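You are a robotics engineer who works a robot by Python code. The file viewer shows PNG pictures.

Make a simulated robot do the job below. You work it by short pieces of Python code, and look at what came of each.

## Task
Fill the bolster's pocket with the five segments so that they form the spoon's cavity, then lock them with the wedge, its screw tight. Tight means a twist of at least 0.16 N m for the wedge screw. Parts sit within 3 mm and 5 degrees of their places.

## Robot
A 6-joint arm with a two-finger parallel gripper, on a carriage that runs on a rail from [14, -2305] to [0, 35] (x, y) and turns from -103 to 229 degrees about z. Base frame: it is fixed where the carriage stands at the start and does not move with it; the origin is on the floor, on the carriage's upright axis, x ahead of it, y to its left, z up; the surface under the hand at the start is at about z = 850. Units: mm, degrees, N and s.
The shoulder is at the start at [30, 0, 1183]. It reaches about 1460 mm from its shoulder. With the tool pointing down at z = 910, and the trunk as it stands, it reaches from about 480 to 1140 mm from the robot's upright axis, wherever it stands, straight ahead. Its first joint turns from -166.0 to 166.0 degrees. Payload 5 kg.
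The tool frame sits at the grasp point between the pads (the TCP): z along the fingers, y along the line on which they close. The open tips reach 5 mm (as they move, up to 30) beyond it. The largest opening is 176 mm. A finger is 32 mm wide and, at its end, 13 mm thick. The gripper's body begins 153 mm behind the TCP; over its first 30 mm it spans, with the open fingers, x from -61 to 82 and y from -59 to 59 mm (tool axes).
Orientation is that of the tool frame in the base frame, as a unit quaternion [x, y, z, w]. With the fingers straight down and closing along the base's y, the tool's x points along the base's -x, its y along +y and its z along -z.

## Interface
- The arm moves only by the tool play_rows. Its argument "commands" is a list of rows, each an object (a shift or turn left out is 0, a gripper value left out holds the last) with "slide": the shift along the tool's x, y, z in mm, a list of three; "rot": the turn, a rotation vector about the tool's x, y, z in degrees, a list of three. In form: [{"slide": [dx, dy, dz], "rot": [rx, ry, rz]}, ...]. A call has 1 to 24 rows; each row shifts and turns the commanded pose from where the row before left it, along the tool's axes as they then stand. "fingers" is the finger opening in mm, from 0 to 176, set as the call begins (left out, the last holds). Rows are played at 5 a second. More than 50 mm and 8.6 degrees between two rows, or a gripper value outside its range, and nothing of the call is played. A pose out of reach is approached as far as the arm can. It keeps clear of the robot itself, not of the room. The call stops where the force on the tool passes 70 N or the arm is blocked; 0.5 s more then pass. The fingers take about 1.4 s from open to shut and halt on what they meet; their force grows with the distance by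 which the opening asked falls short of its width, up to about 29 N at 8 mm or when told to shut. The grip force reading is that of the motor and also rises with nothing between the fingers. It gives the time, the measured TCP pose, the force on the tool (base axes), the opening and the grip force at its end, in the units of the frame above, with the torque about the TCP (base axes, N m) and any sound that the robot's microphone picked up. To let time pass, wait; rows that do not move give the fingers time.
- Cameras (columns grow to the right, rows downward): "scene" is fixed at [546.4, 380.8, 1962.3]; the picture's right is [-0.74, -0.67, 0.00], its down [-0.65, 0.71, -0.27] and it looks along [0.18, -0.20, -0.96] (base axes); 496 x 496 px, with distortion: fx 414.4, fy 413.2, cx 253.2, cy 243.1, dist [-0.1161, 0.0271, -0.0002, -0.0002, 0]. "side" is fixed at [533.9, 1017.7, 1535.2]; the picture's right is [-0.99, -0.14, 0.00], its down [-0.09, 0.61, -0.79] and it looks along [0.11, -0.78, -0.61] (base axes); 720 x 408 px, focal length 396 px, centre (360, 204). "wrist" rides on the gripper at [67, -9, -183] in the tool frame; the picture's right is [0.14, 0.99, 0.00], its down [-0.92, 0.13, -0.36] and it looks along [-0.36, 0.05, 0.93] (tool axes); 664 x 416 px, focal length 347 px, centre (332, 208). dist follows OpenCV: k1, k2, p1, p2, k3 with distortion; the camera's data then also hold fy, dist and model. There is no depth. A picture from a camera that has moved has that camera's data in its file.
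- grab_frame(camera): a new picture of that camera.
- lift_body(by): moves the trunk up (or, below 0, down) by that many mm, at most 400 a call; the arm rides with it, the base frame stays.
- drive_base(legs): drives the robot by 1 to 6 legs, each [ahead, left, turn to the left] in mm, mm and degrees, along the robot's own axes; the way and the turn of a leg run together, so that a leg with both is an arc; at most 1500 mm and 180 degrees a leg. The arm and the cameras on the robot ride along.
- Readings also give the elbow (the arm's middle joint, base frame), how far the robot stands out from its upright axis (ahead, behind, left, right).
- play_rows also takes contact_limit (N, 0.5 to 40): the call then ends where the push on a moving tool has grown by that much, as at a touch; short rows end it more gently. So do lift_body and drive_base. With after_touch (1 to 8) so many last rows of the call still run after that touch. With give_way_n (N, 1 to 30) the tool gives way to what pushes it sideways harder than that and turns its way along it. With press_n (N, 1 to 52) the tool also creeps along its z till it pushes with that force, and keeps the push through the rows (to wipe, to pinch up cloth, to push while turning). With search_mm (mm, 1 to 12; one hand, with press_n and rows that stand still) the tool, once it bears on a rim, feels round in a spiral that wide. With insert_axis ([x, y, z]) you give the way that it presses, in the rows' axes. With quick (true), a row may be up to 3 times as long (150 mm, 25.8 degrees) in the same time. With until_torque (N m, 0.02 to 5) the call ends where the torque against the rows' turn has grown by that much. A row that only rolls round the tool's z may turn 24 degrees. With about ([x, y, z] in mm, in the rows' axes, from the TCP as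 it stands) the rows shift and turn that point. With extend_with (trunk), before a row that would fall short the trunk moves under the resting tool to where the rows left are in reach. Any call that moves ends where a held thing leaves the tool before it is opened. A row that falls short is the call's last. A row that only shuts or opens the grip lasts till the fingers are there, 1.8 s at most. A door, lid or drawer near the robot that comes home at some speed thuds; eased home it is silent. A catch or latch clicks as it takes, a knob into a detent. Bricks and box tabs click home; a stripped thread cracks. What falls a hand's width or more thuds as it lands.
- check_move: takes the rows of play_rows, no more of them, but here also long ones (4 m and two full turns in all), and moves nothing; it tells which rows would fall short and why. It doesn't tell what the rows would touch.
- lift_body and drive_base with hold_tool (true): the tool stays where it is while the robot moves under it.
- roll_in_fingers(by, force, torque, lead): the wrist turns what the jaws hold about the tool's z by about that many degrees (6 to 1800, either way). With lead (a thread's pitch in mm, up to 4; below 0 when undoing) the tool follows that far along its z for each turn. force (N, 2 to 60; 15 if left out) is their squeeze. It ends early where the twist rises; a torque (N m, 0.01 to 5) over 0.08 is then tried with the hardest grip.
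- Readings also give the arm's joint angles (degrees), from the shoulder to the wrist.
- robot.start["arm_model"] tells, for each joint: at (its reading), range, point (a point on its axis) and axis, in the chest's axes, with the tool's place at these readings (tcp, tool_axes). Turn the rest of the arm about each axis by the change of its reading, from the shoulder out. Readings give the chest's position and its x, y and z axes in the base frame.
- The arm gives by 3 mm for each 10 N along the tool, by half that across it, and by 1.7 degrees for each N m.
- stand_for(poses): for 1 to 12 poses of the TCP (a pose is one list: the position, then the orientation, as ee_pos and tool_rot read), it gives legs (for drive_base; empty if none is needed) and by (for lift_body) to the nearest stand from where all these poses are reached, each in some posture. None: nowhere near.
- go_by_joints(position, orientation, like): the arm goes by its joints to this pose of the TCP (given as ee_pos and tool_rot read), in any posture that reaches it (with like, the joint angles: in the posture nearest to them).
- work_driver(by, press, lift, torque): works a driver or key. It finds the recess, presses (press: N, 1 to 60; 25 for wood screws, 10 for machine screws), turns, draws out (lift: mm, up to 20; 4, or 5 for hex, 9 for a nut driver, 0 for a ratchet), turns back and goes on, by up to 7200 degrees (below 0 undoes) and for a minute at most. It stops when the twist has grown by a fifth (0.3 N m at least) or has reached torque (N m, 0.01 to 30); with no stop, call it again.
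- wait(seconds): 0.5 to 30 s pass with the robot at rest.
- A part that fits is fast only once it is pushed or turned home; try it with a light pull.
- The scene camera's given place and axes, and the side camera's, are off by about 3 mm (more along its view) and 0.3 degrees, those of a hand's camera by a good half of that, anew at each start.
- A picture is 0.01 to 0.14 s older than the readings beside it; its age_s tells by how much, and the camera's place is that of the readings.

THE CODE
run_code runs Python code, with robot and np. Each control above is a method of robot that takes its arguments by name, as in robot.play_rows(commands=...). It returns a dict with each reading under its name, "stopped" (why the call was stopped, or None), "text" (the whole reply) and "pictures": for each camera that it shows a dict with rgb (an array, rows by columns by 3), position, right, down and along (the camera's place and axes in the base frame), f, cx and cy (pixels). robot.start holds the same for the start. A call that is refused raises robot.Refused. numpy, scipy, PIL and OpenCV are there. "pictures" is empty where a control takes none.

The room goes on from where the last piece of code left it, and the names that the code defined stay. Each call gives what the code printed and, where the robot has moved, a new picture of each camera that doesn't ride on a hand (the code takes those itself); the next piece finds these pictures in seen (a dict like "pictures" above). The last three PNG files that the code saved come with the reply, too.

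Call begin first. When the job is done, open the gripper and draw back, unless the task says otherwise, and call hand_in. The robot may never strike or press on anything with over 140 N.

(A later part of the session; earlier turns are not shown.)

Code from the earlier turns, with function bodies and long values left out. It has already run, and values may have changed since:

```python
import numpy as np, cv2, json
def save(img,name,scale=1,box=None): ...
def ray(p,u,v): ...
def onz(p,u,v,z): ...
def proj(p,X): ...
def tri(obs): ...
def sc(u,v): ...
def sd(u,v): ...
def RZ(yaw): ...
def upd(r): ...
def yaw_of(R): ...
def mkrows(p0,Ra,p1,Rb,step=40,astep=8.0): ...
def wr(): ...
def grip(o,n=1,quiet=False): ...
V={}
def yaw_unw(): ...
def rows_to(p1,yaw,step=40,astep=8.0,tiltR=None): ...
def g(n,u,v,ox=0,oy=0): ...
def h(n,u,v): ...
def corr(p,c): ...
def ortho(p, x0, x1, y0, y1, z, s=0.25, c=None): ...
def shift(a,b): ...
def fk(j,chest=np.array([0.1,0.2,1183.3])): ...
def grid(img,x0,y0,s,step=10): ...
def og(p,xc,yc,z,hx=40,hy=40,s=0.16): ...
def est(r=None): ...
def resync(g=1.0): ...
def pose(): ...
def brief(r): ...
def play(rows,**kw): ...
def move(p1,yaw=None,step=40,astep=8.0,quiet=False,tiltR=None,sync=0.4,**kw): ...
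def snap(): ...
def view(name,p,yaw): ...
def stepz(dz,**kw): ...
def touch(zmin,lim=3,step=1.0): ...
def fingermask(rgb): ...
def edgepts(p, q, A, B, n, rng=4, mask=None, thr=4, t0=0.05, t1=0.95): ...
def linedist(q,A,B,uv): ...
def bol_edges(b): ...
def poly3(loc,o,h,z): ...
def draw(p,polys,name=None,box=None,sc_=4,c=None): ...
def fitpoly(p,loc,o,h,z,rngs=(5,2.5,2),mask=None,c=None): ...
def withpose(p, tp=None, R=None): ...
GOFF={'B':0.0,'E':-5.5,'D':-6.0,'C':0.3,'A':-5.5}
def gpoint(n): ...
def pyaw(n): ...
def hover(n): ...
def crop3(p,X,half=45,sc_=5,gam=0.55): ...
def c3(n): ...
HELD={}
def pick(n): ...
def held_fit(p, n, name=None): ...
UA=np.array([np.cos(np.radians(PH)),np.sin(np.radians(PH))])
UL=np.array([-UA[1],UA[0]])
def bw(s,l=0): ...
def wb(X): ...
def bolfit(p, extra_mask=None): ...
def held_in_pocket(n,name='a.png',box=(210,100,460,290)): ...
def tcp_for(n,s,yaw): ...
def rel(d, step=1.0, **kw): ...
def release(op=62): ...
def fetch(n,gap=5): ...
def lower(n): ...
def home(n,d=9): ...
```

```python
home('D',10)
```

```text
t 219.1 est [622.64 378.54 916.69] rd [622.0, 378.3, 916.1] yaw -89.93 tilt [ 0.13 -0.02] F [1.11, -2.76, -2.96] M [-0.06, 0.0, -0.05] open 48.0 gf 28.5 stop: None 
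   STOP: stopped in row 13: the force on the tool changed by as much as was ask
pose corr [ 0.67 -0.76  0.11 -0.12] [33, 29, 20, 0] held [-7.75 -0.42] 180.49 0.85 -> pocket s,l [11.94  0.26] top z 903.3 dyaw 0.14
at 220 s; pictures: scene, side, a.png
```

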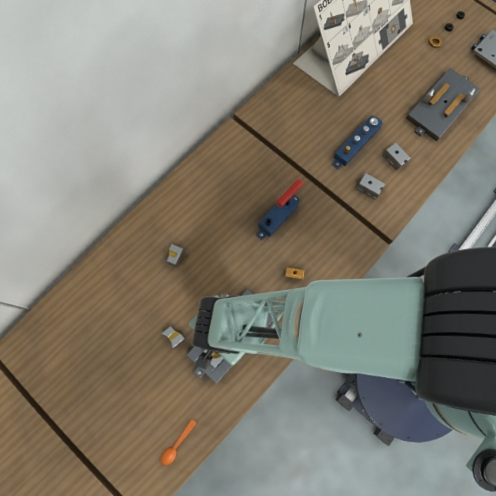

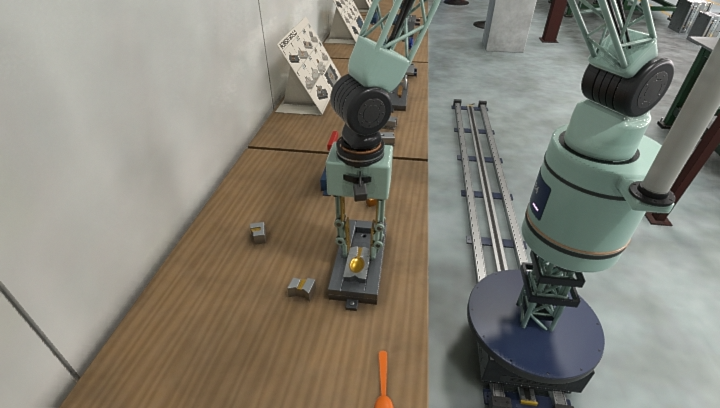

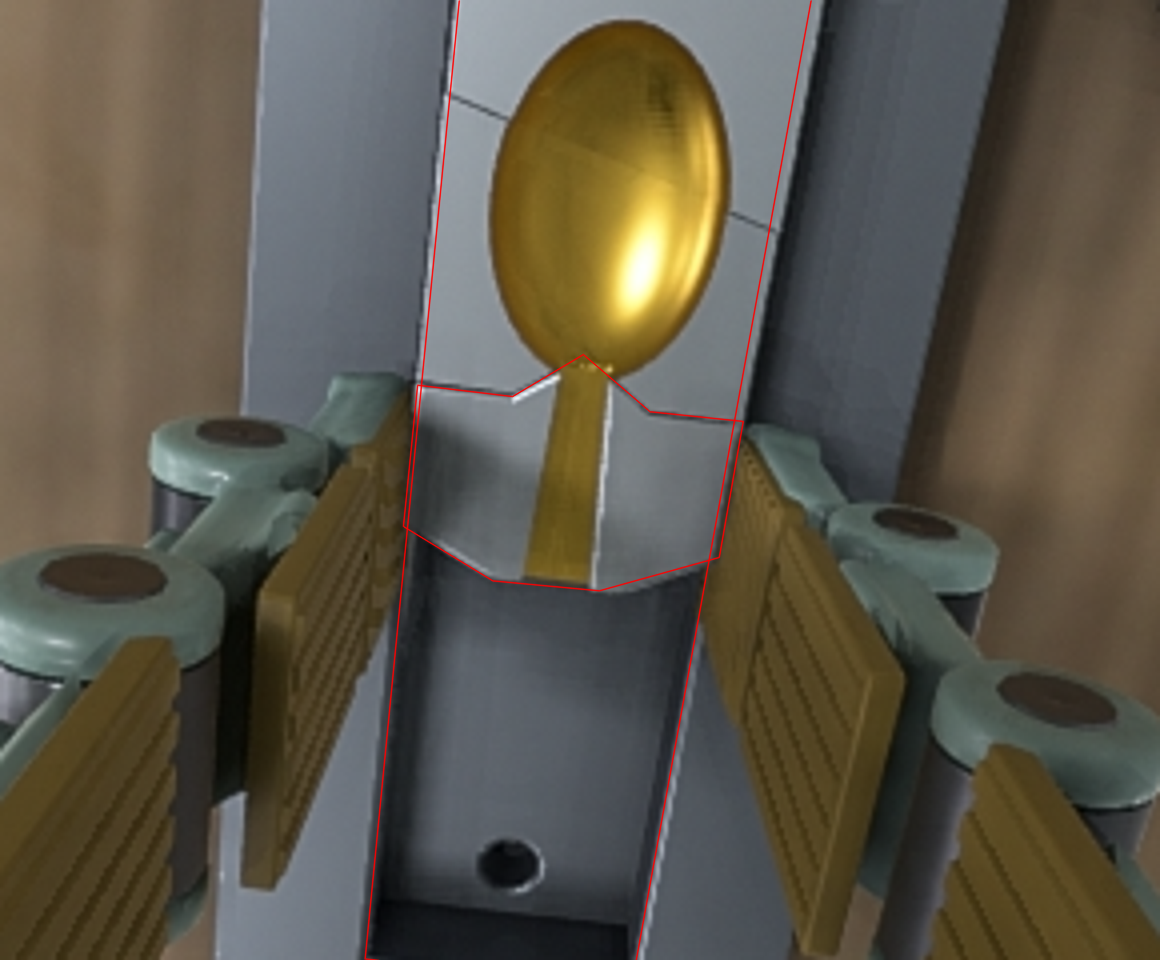

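```python
release()
hover('C')
```

```text
t 220.6 est [622.48 378.06 916.27] rd [622.0, 378.2, 915.7] yaw -90.01 tilt [0.08 0.05] F [0.25, -0.81, -1.13] M [-0.07, -0.02, -0.02] open 48.0 gf 28.2 stop: None 
t 221.2 est [622.91 378.68 915.33] rd [622.6, 378.2, 914.6] yaw -89.82 tilt [0.11 0.01] F [0.16, -0.03, 0.16] M [0.03, -0.01, -0.03] open 61.5 gf 0.0 stop: None 
t 223.7 est [622.24 377.34 964.49] rd [622.2, 377.2, 964.3] yaw -89.91 tilt [-0. -0.] F [0.32, 0.3, -0.04] M [-0.02, -0.02, -0.01] open 61.5 gf 0.0 stop: None 
t 229.1 est [734.51 483.22 960.5 ] rd [734.4, 483.3, 960.6] yaw 82.33 tilt [-0.28  0.23] F [-0.31, -0.34, -0.01] M [-0.02, 0.02, 0.01] open 61.2 gf 0.0 stop: None 
t 231.2 est [734.69 481.75 922.21] rd [733.6, 481.5, 922.0] yaw 82.32 tilt [-0.27  0.21] F [0.14, -0.55, 0.02] M [-0.01, -0.01, -0.01] open 70.5 gf 0.1 stop: None 
fit [734.54 480.02] 81.94654461001157 0.3299844002271652 was [734.98 481.66] 81.95
grasp point minus tcp [-0.11 -1.44]
at 232 s; pictures: scene, side, a.png
```

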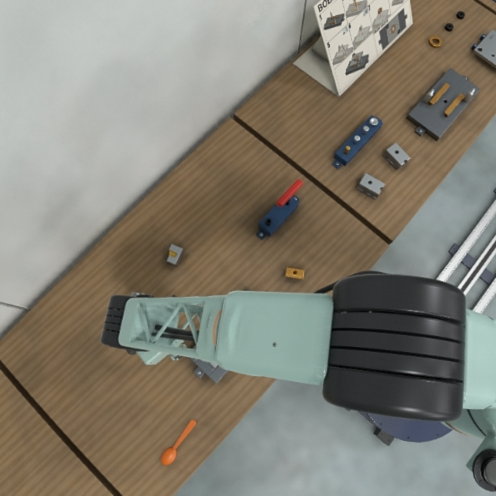

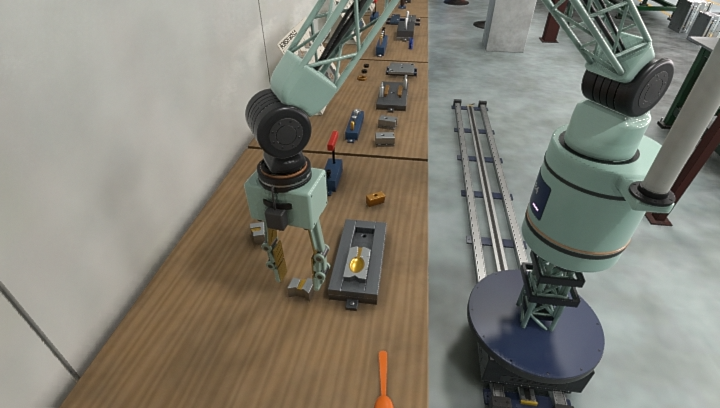

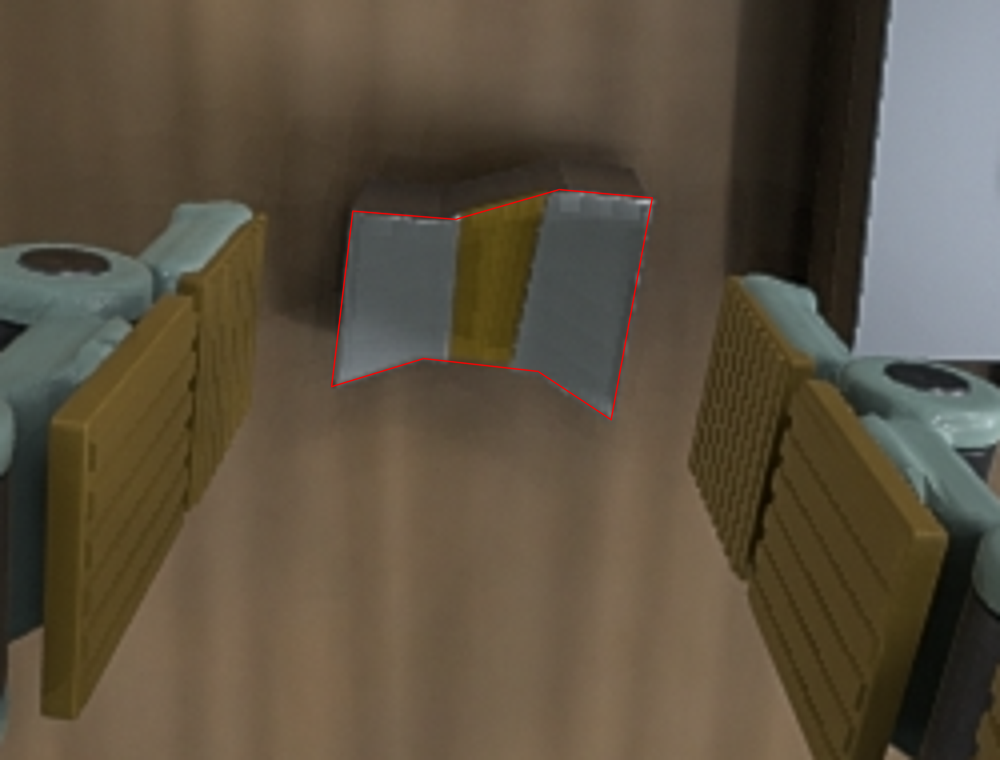

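```python
grip(59)
GOFF['C']=0.0
fetch('C')
```

```text
t 232.2 est [734.69 481.75 922.26] rd [733.6, 481.5, 922.1] yaw 82.32 tilt [-0.27  0.21] F [0.18, 0.14, 0.33] M [0.02, 0.02, -0.04] open 58.3 gf 0.1 stop: None 
t 234.4 est [734.64 481.41 897.  ] rd [734.4, 481.0, 895.4] yaw 81.85 tilt [ 0.07 -0.11] F [0.22, -0.27, 0.25] M [0.04, 0.0, -0.01] open 58.3 gf 0.0 stop: None 
t 235.5 est [734.96 480.84 897.05] rd [734.4, 480.8, 895.5] yaw 81.87 tilt [ 0.03 -0.05] F [0.07, -0.41, 0.11] M [-0.01, -0.03, 0.02] open 47.8 gf 28.5 stop: None 
t 236.2 est [734.96 480.84 897.05] rd [734.4, 480.8, 895.5] yaw 81.87 tilt [ 0.03 -0.05] F [0.38, -0.39, 0.23] M [-0.03, 0.02, 0.02] open 47.8 gf 28.5 stop: None 
t 237.9 est [735.53 480.69 911.25] rd [735.6, 480.5, 911.4] yaw 81.87 tilt [ 0.03 -0.06] F [-0.3, 0.2, -3.8] M [0.01, 0.02, 0.0] open 47.8 gf 28.4 stop: None 
t 238.9 est [734.7  480.49 967.11] rd [734.5, 480.5, 967.0] yaw 81.87 tilt [-0.05 -0.12] F [1.0, -0.6, -3.5] M [-0.02, 0.0, 0.02] open 47.8 gf 28.2 stop: None 
t 239.4 est [734.43 480.29 966.8 ] rd [734.5, 480.5, 967.0] yaw 81.87 tilt [-0.05 -0.12] F [-0.17, -0.11, -3.25] M [-0.01, -0.03, 0.0] open 47.8 gf 28.1 stop: None 
(array([-0.49, -0.77]), np.float64(-0.7452690368531231), 0.31579443221592746) (array([-0.61, -0.69]), np.float64(-1.3661509160275844), 0.663711356318831)
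t 241.5 est [624.32 353.18 966.21] rd [624.0, 353.3, 966.0] yaw 90.19 tilt [-0. -0.] F [-0.67, 0.24, -2.81] M [0.0, 0.0, 0.02] open 47.8 gf 28.2 stop: None 
t 242.7 est [622.67 353.47 951.75] rd [622.6, 353.6, 951.5] yaw 90.19 tilt [-0. -0.] F [-0.32, 0.08, -2.99] M [0.03, 0.02, 0.01] open 47.8 gf 28.5 stop: None 
pose corr [ 0.41 -0.09  0.11  0.03] [39, 24, 20, 20] held [-0.44  0.17] -0.45 0.42 -> pocket s,l [-20.82   0.63] top z 938.4 dyaw -0.53
at 243 s; pictures: scene, side, a.png
```

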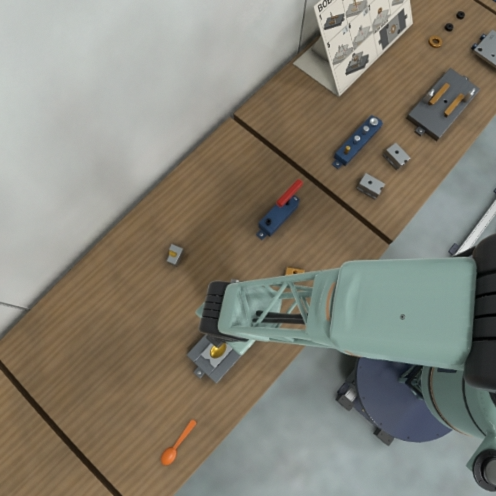

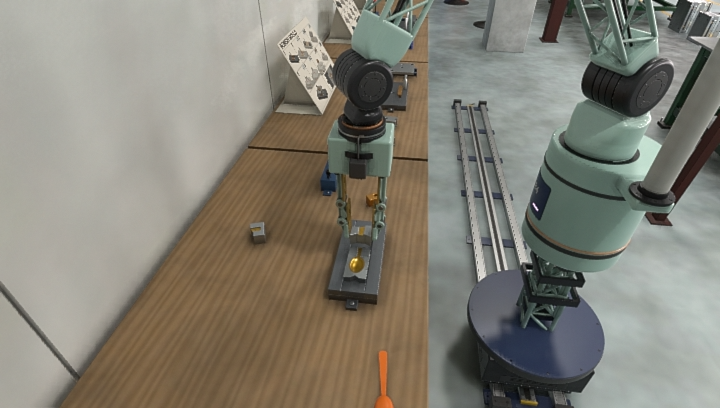

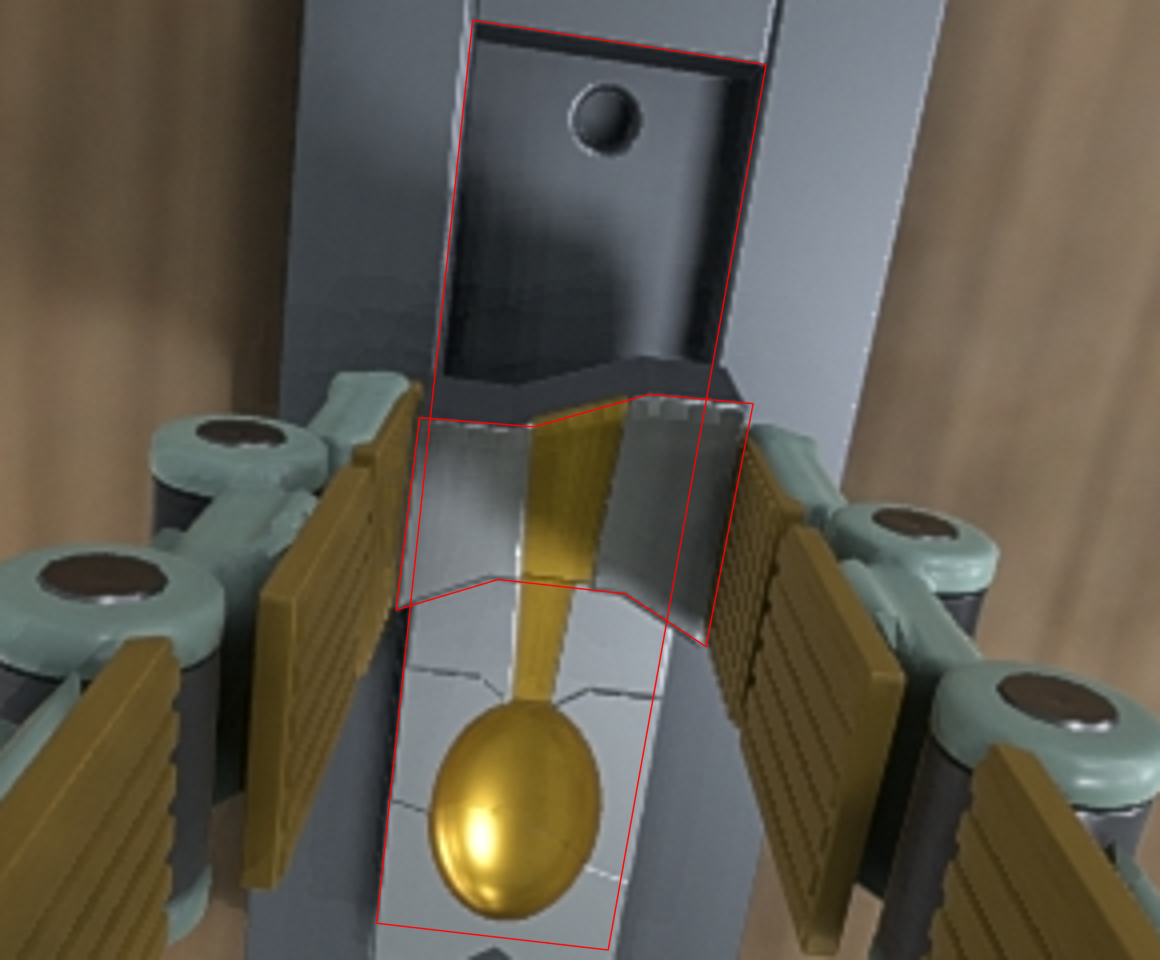

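```python
HELD['dz']=-14.0
if lower('C'): home('C',10)
```

```text
t 245.7 est [623.24 351.92 934.7 ] rd [623.2, 351.2, 934.4] yaw 90.71 tilt [-0.03  0.04] F [-0.22, -0.17, -3.08] M [0.0, -0.01, -0.03] open 47.8 gf 28.2 stop: None 
pose corr [0.34 0.75 0.45 0.07] [38, 24, 20, 20] held [-0.57  0.18] -1.83 0.7 -> pocket s,l [-21.92   0.54] top z 920.9 dyaw -1.46
t 247.4 est [624.9  353.49 933.92] rd [625.3, 353.6, 933.6] yaw 90.61 tilt [0.06 0.09] F [-0.07, 0.3, -3.34] M [0.02, 0.0, 0.01] open 47.8 gf 28.0 stop: None 
t 252.4 est [623.38 352.71 915.98] rd [623.0, 352.6, 915.9] yaw 90.60 tilt [-0.02  0.03] F [-0.56, 0.09, -2.98] M [-0.01, -0.01, -0.01] open 47.8 gf 28.6 stop: None 
   STOP: stopped in row 20: the force on the tool changed by as much as was ask
pose corr [-0.26  0.03  0.33  0.02] [29, 33, 17, 20] held [-0.22  0.16] -0.91 0.55 -> pocket s,l [-21.11   0.4 ] top z 902.3 dyaw -0.59
t 256.2 est [622.53 357.43 916.21] rd [622.2, 357.3, 916.3] yaw 90.75 tilt [ 0.02 -0.24] F [-1.49, -2.52, -2.69] M [-0.18, 0.15, 0.04] open 47.8 gf 27.8 stop: None 
   STOP: stopped in row 11: the force on the tool changed by as much as was ask
pose corr [ 0.34 -0.38  0.17 -0.06] [30, 33, 11, 20] held [-0.06  0.26] 0.44 0.32 -> pocket s,l [-16.48   0.57] top z 902.4 dyaw 0.83
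at 257 s; pictures: scene, side, a.png
```

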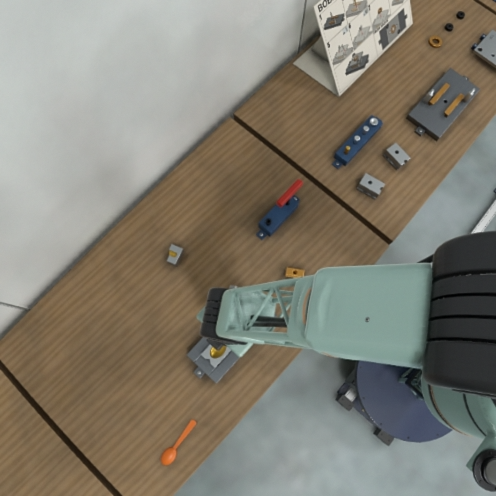

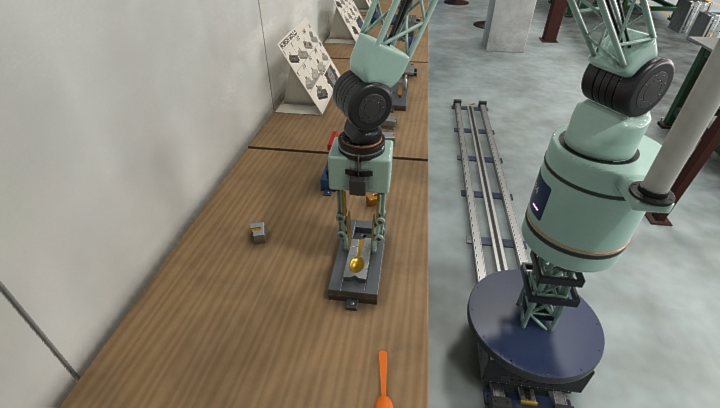

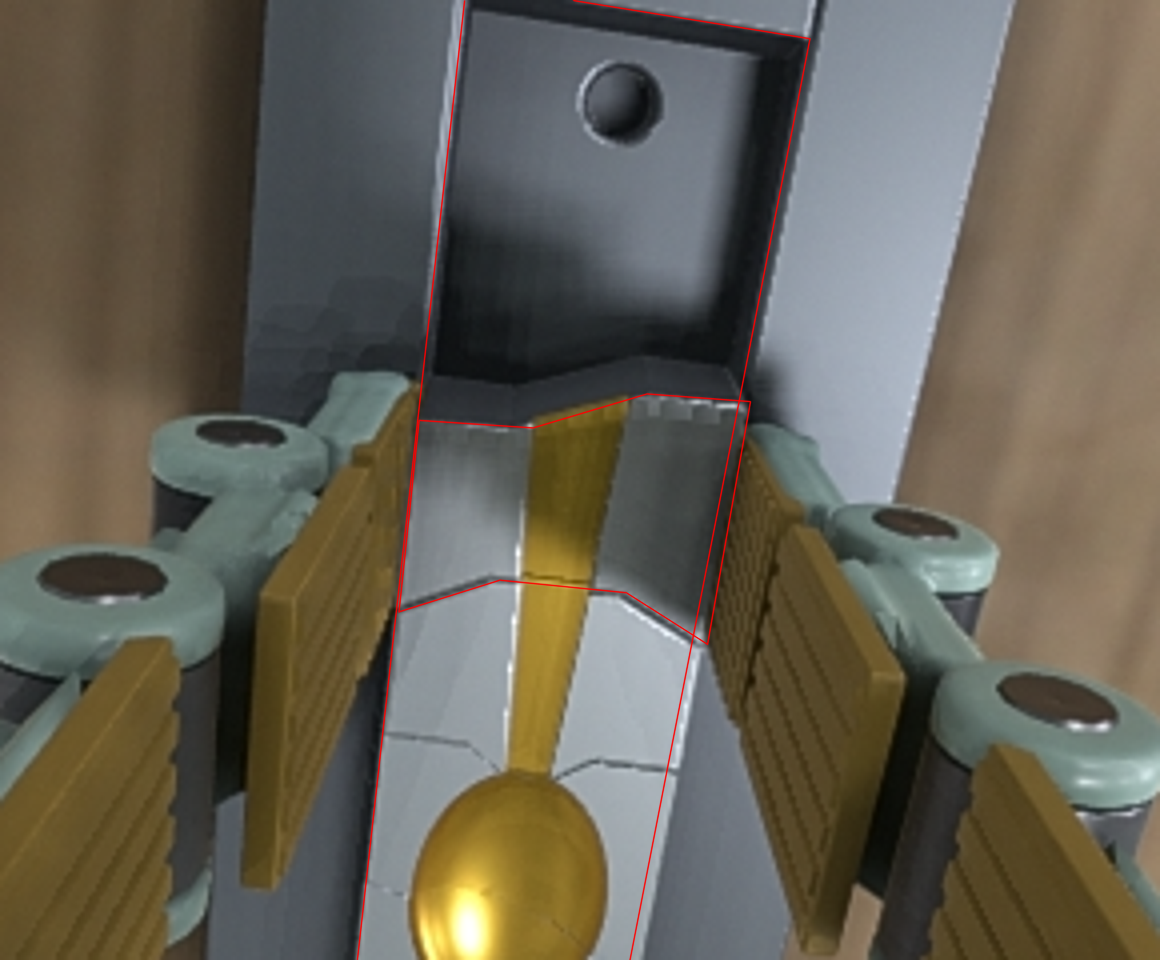

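```python
release()
GOFF['A']=-6.0
hover('A')
```

```text
t 257.7 est [622.68 356.97 916.11] rd [622.2, 357.3, 916.1] yaw 90.66 tilt [ 0.  -0.2] F [-2.33, -3.03, -0.63] M [-0.11, 0.1, 0.07] open 47.8 gf 27.9 stop: None 
t 258.7 est [622.78 357.07 916.21] rd [622.3, 357.4, 916.3] yaw 90.76 tilt [ 0.  -0.2] F [-0.06, 0.09, -0.75] M [-0.02, -0.05, -0.03] open 62.1 gf 0.1 stop: None 
t 261.2 est [623.38 356.41 964.42] rd [623.2, 356.6, 964.1] yaw 90.43 tilt [0.09 0.23] F [0.25, 0.1, 0.71] M [0.01, 0.01, -0.01] open 62.1 gf 0.1 stop: None 
t 263.9 est [882.36 320.8  961.15] rd [882.3, 320.4, 960.6] yaw 20.16 tilt [0.33 0.52] F [0.09, -0.08, 0.3] M [0.02, -0.03, 0.04] open 62.1 gf 0.1 stop: None 
t 266.0 est [881.31 320.99 922.86] rd [881.1, 320.4, 922.5] yaw 20.19 tilt [-0.08  0.2 ] F [0.12, 0.17, 0.07] M [-0.01, -0.01, 0.03] open 70.4 gf 0.1 stop: None 
fit [885.77 322.47] 19.990216253595964 0.2953976460190689 was [886.73 323.55] 20.2
grasp point minus tcp [-1.18 -0.62]
at 266 s; pictures: scene, side, a.png
```

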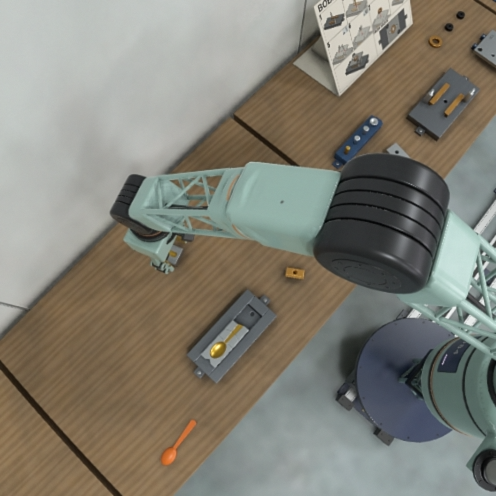

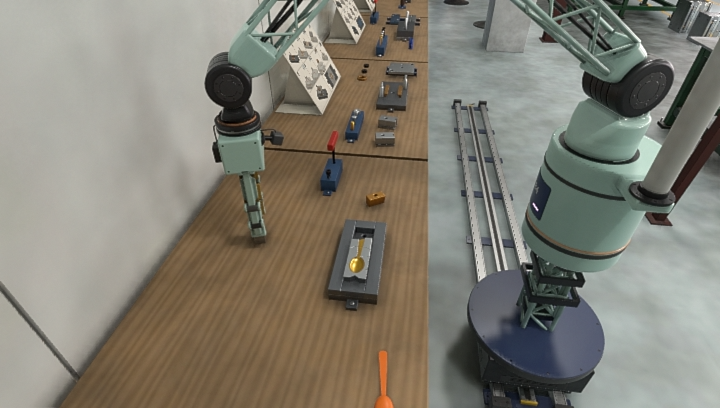

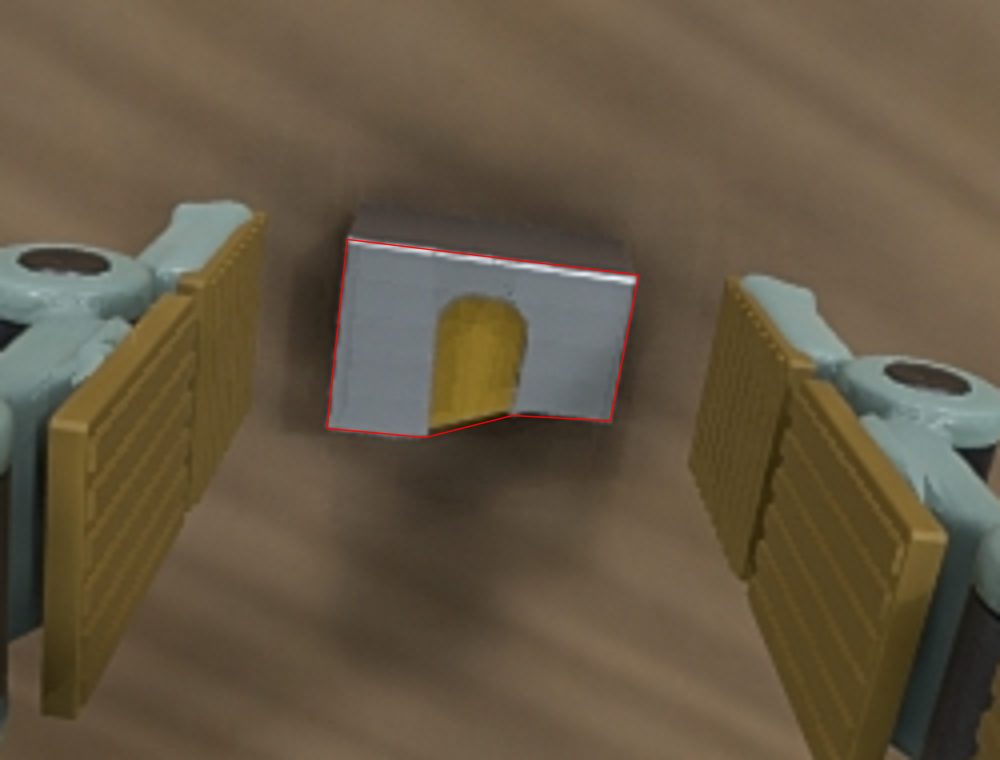

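```python
fetch('A')
```

```text
t 268.9 est [880.75 320.46 899.34] rd [881.1, 319.8, 899.3] yaw 20.18 tilt [-0.08  0.2 ] F [0.12, 0.12, -0.22] M [0.02, -0.02, 0.04] open 70.4 gf 0.1 stop: None 
t 270.0 est [880.82 320.32 899.34] rd [881.1, 319.9, 899.3] yaw 19.75 tilt [-0.05  0.13] F [-0.02, 0.47, -0.06] M [0.0, -0.01, -0.07] open 48.2 gf 28.4 stop: None 
t 270.7 est [880.82 320.32 899.34] rd [881.1, 319.9, 899.3] yaw 19.75 tilt [-0.05  0.13] F [0.02, 0.24, -0.05] M [0.01, -0.03, 0.01] open 48.2 gf 28.4 stop: None 
t 272.3 est [880.35 320.41 909.22] rd [880.1, 320.1, 908.9] yaw 19.75 tilt [-0.05  0.13] F [0.1, 0.8, -3.4] M [-0.02, -0.02, 0.0] open 48.2 gf 27.9 stop: None 
t 273.4 est [880.7  319.85 965.2 ] rd [880.5, 320.0, 965.1] yaw 19.70 tilt [-0.18  0.18] F [0.6, 0.8, -3.6] M [-0.02, 0.04, 0.0] open 48.2 gf 29.0 stop: None 
t 273.9 est [880.13 320.31 964.86] rd [880.4, 320.1, 965.1] yaw 19.76 tilt [-0.15  0.11] F [-0.13, 0.05, -3.23] M [-0.03, 0.03, 0.02] open 48.2 gf 28.4 stop: None 
(array([ 6.18, -0.13]), np.float64(-0.09939093231874045), 0.282007330941072) (array([ 6.17, -0.05]), np.float64(0.09286941345364515), 0.25683263050596505)
t 277.4 est [624.47 315.26 965.59] rd [624.5, 315.4, 965.8] yaw 89.96 tilt [ 0.06 -0.13] F [0.08, 0.27, -3.62] M [-0.02, 0.01, -0.01] open 48.2 gf 28.3 stop: None 
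t 278.7 est [624.48 315.26 950.3 ] rd [624.4, 315.6, 949.5] yaw 89.95 tilt [ 0.08 -0.16] F [-0.06, -0.17, -3.16] M [-0.03, 0.0, -0.03] open 48.2 gf 28.8 stop: None 
pose corr [-0.58  0.17  0.58  0.01] [38, 24, 20, 20] held [6.   0.33] -0.37 0.27 -> pocket s,l [-52.26  -0.12] top z 935.7 dyaw -0.72
at 279 s; pictures: scene, side, a.png
```

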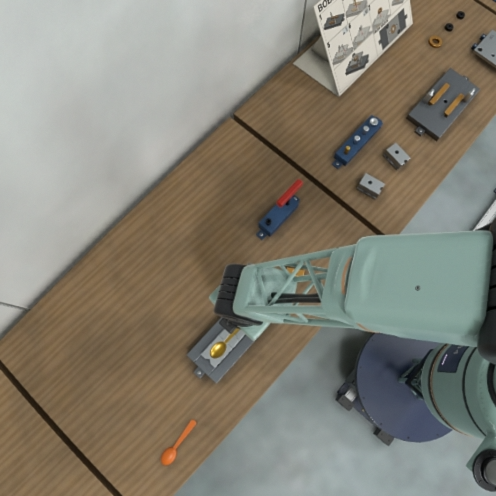

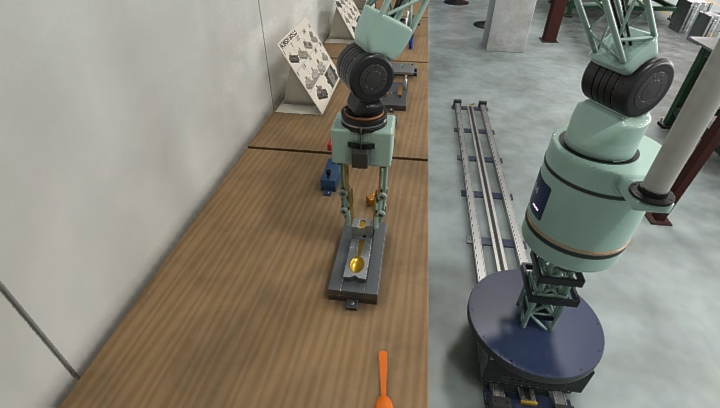

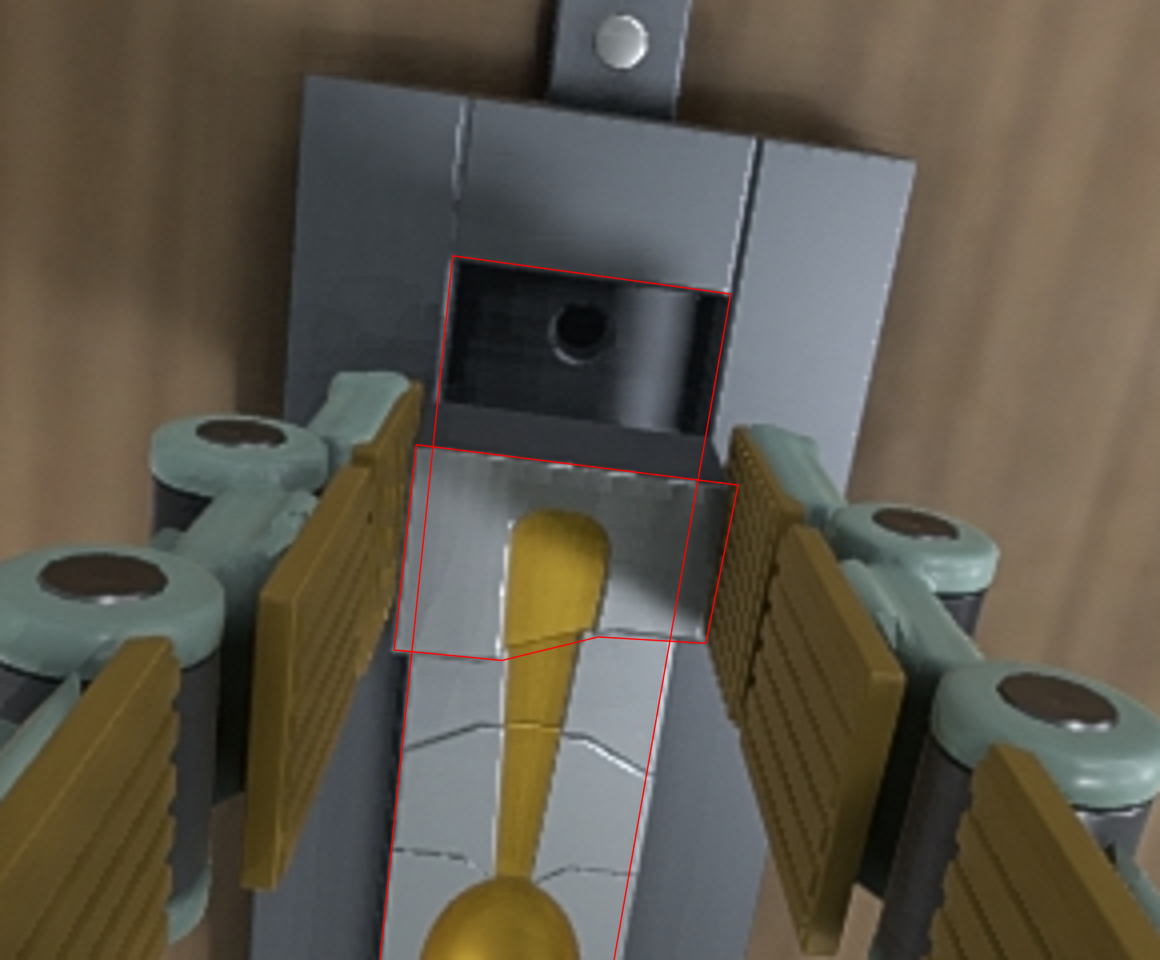

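```python
rel([*(-1.2*UA),-1])
if lower('A'): home('A',10)
```

```text
t 280.4 est [623.43 313.32 950.01] rd [623.0, 313.4, 949.8] yaw 90.05 tilt [ 0.08 -0.16] F [0.52, 0.18, -3.38] M [-0.02, 0.0, 0.02] open 48.2 gf 28.3 stop: None 
t 282.9 est [623.63 313.47 935.92] rd [623.7, 313.8, 935.8] yaw 89.96 tilt [ 0.08 -0.16] F [-0.04, -0.25, -3.13] M [0.02, -0.01, 0.0] open 48.2 gf 28.8 stop: None 
pose corr [-0.82  0.37 -0.04 -0.  ] [34, 26, 20, 20] held [5.99 0.3 ] -0.59 0.27 -> pocket s,l [-53.9    1.01] top z 920.8 dyaw -0.95
t 284.5 est [623.64 312.9  934.83] rd [623.6, 312.6, 934.8] yaw 90.06 tilt [ 0.08 -0.15] F [0.19, 0.24, -3.07] M [-0.01, 0.02, 0.02] open 48.2 gf 28.6 stop: None 
t 286.8 est [623.74 313.4  929.54] rd [623.4, 313.1, 928.9] yaw 89.97 tilt [ 0.06 -0.12] F [-0.74, 0.04, -3.12] M [-0.03, 0.03, 0.02] open 48.2 gf 28.8 stop: None 
   STOP: stopped in row 6: the force on the tool changed by as much as was aske
pose corr [0.15 0.36 0.93 0.  ] [28, 26, 20, 20] held [6.11 0.31] -0.84 0.23 -> pocket s,l [-54.11   0.54] top z 915.1 dyaw -1.18
at 287 s; pictures: scene, side, a.png
```

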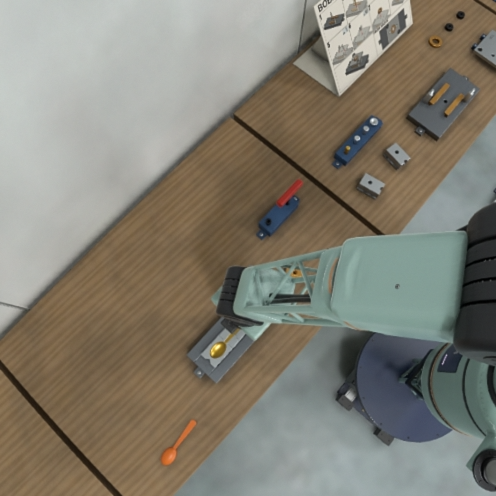

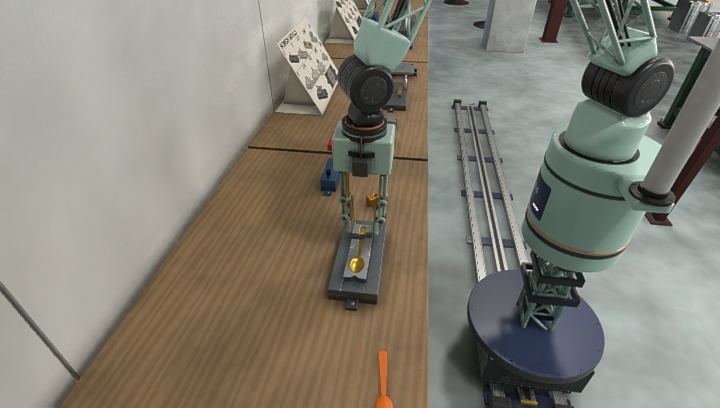

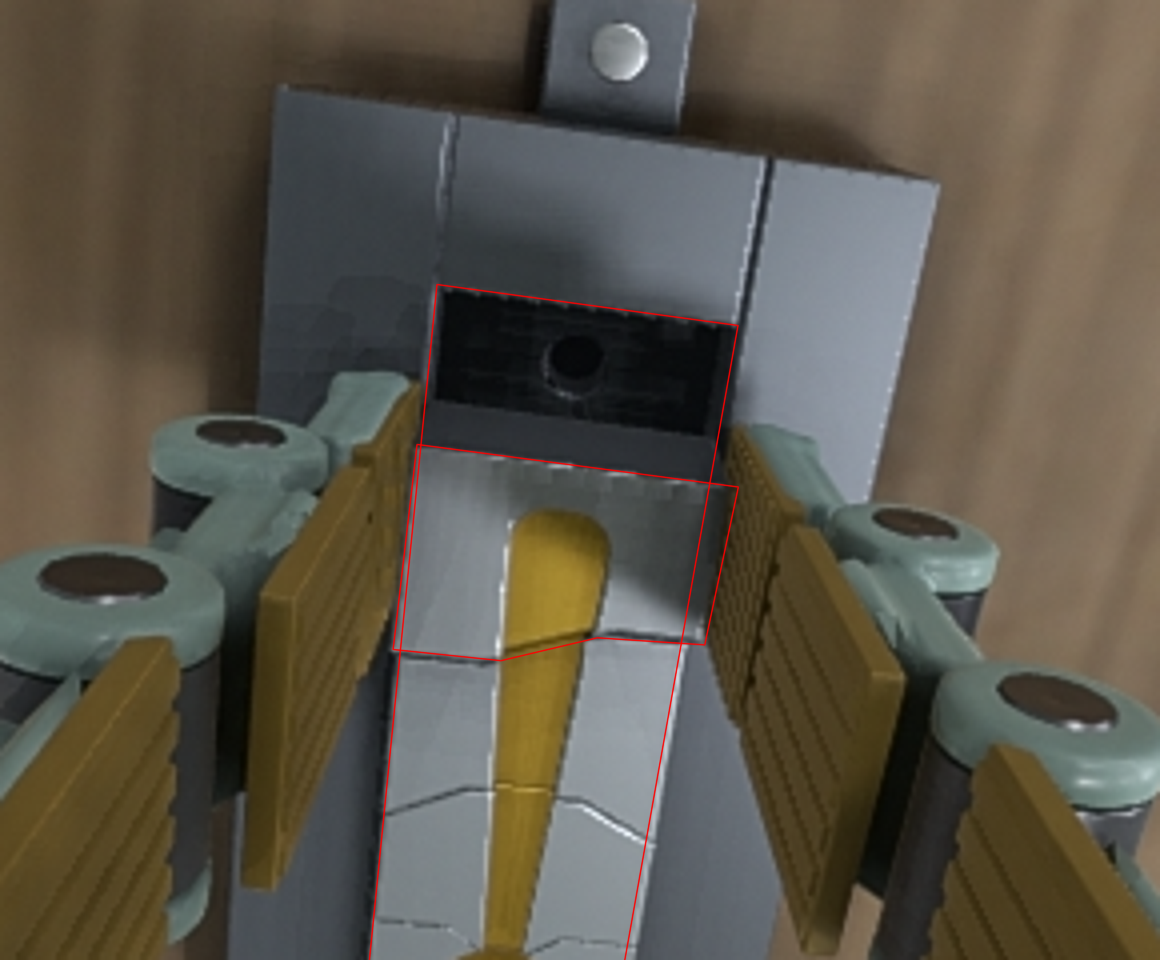

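```python
st=rel([0,0,913.5-pose()[0][2]],contact_limit=5)
sl,z,dy=held_in_pocket('A',box=(190,60,480,300))
if st and z<903.3: home('A',10)
```

```text
t 291.6 est [623.33 313.18 916.17] rd [623.5, 313.1, 915.5] yaw 90.21 tilt [0.05 0.11] F [-0.32, -0.1, -3.14] M [0.01, 0.03, 0.0] open 48.2 gf 29.0 stop: None 
   STOP: stopped in row 16: the force on the tool changed by as much as was ask
pose corr [-0.01  0.1   1.35 -0.13] [31, 30, 20, 20] held [6.09 0.36] 0.23 0.31 -> pocket s,l [-54.24   0.57] top z 902.4 dyaw 0.01
t 295.8 est [623.65 319.4  917.49] rd [623.8, 319.5, 917.3] yaw 90.39 tilt [ 0.02 -0.04] F [-0.67, -1.51, -2.89] M [-0.02, -0.02, 0.0] open 48.2 gf 28.4 stop: None 
   STOP: stopped in row 14: the force on the tool changed by as much as was ask
pose corr [-0.62 -0.19  0.13 -0.05] [29, 28, 20, 20] held [6.11 0.29] -0.4 0.29 -> pocket s,l [-48.24   0.52] top z 902.5 dyaw -0.37
at 296 s; pictures: scene, side, a.png
```

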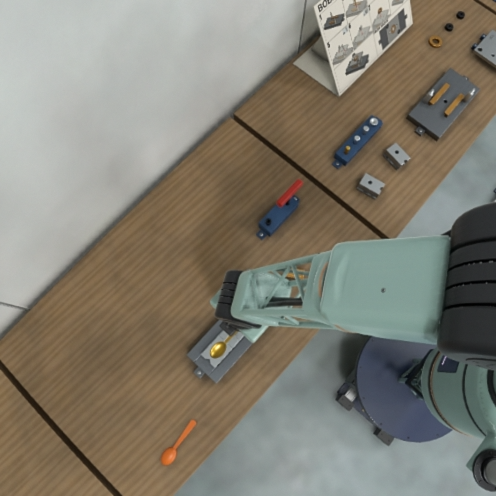

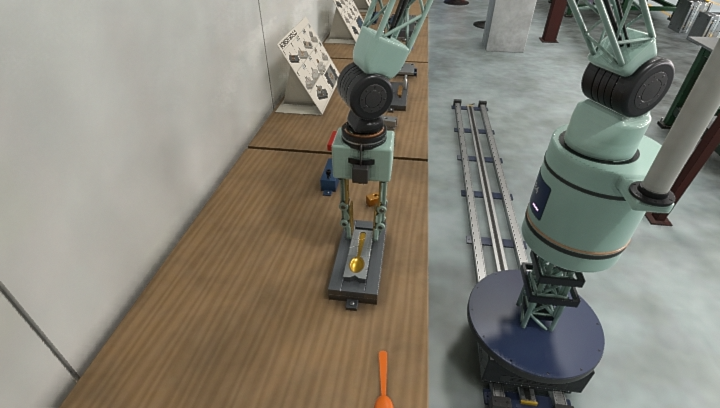

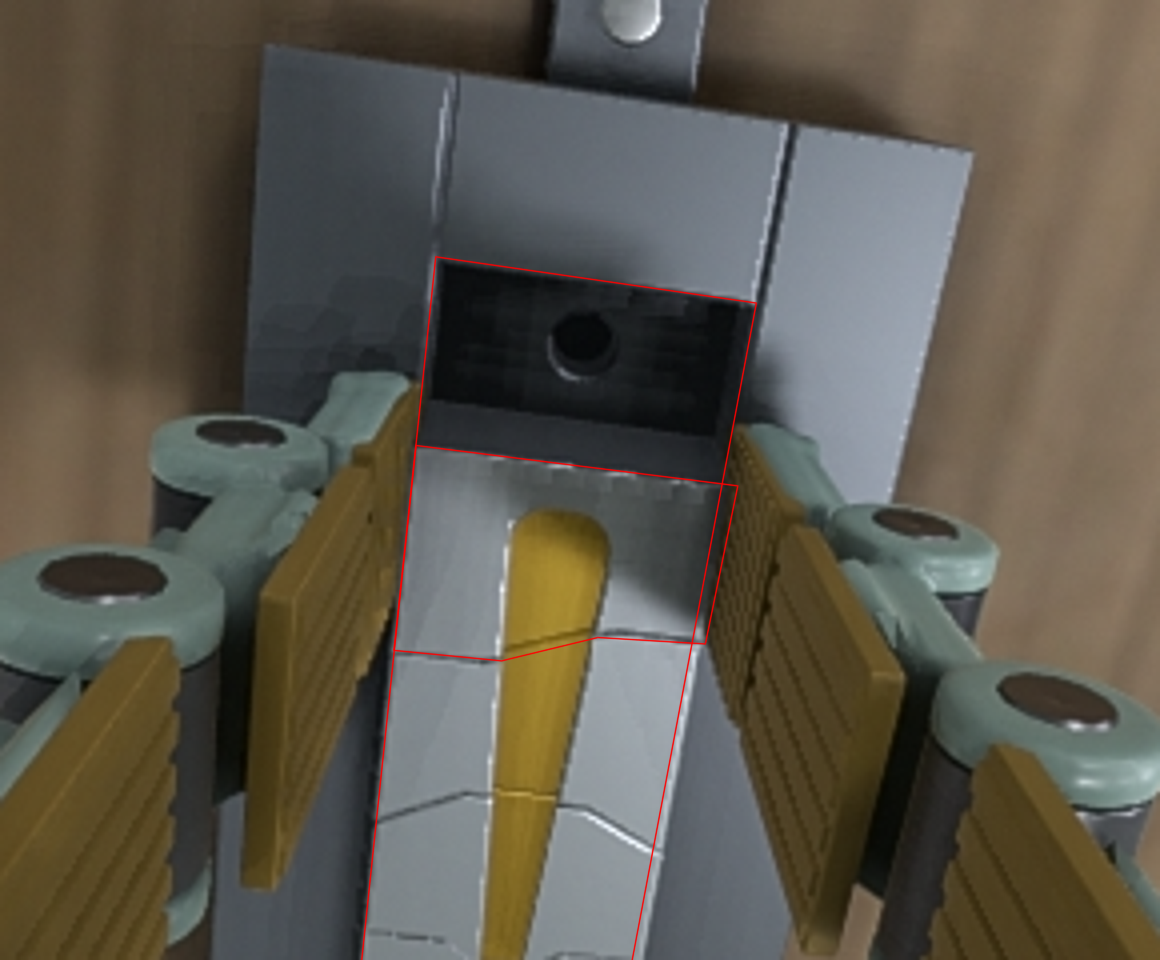

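```python
release()
grip(150)
view('fill0',[680,365,940],0)
q,x,cnt=bolfit(withpose(V['fill0'])); print(x,cnt)
save(np.vstack([og(q,623,374,902.2,40,125,0.16)]),'a.png')
# wedge: long axis heading ~ 31.5 deg
WC=np.array([612.5,142.])
ul=np.array([np.cos(np.radians(31.5)),np.sin(np.radians(31.5))]); us=np.array([-ul[1],ul[0]])
grip(110)
view('w1',[*(WC-40*ul),945],31.5)
view('w2',[*(WC+5*us),930],121.5)
view('w3',[*(WC+66*us),935],121.5)
tiles=[crop3(V[k_],[*WC,870],55,5,0.7) for k_ in('w1','w2','w3')]
save(np.hstack(tiles),'b.png')
```

```text
t 297.3 est [623.97 319.17 917.29] rd [623.7, 319.4, 916.9] yaw 90.30 tilt [0.07 0.08] F [-0.28, -0.96, -1.05] M [0.01, 0.02, -0.01] open 48.2 gf 28.1 stop: None 
t 297.9 est [624.48 318.95 916.35] rd [624.6, 318.9, 916.2] yaw 90.40 tilt [0.07 0.08] F [0.16, -0.09, -0.21] M [0.01, 0.0, -0.02] open 61.5 gf 0.1 stop: None 
t 300.6 est [623.54 319.15 963.52] rd [622.9, 319.3, 963.1] yaw 90.31 tilt [-0.03  0.04] F [0.35, -0.32, -0.46] M [0.01, 0.03, -0.01] open 61.2 gf 0.1 stop: None 
t 301.8 est [623.38 319.2  963.94] rd [623.6, 320.0, 964.4] yaw 90.31 tilt [-0.11 -0.01] F [0.17, 0.21, 0.35] M [-0.03, -0.01, 0.01] open 149.6 gf 0.1 stop: None 
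t 305.1 est [679.12 364.5  940.27] rd [678.5, 363.5, 940.1] yaw 0.12 tilt [0.12 0.19] F [-0.35, 0.05, 0.43] M [-0.01, 0.0, 0.03] open 150.1 gf 0.1 stop: None 
[ 0.25  1.03  0.32 -0.11] [17, 41, 16, 20]
t 306.6 est [679.12 364.5  940.27] rd [678.5, 363.5, 940.1] yaw 0.12 tilt [0.12 0.19] F [-0.03, -0.06, 0.17] M [0.01, -0.03, -0.02] open 110.0 gf 0.0 stop: None 
t 309.0 est [577.35 121.25 944.3 ] rd [577.3, 121.0, 943.7] yaw 31.19 tilt [-0. -0.] F [0.0, 0.51, 0.36] M [0.01, 0.01, -0.01] open 110.0 gf 0.1 stop: None 
t 312.8 est [609.67 146.99 930.02] rd [609.3, 146.5, 930.0] yaw 121.54 tilt [-0.07  0.28] F [-0.1, 0.39, -0.23] M [0.04, -0.03, 0.0] open 110.0 gf 0.0 stop: None 
t 314.7 est [578.2  198.98 934.94] rd [578.1, 198.8, 934.5] yaw 121.54 tilt [-0.1   0.26] F [-0.05, -0.07, -0.1] M [0.0, 0.03, 0.02] open 110.0 gf 0.0 stop: None
at 315 s; pictures: scene, side, a.png, b.png
```

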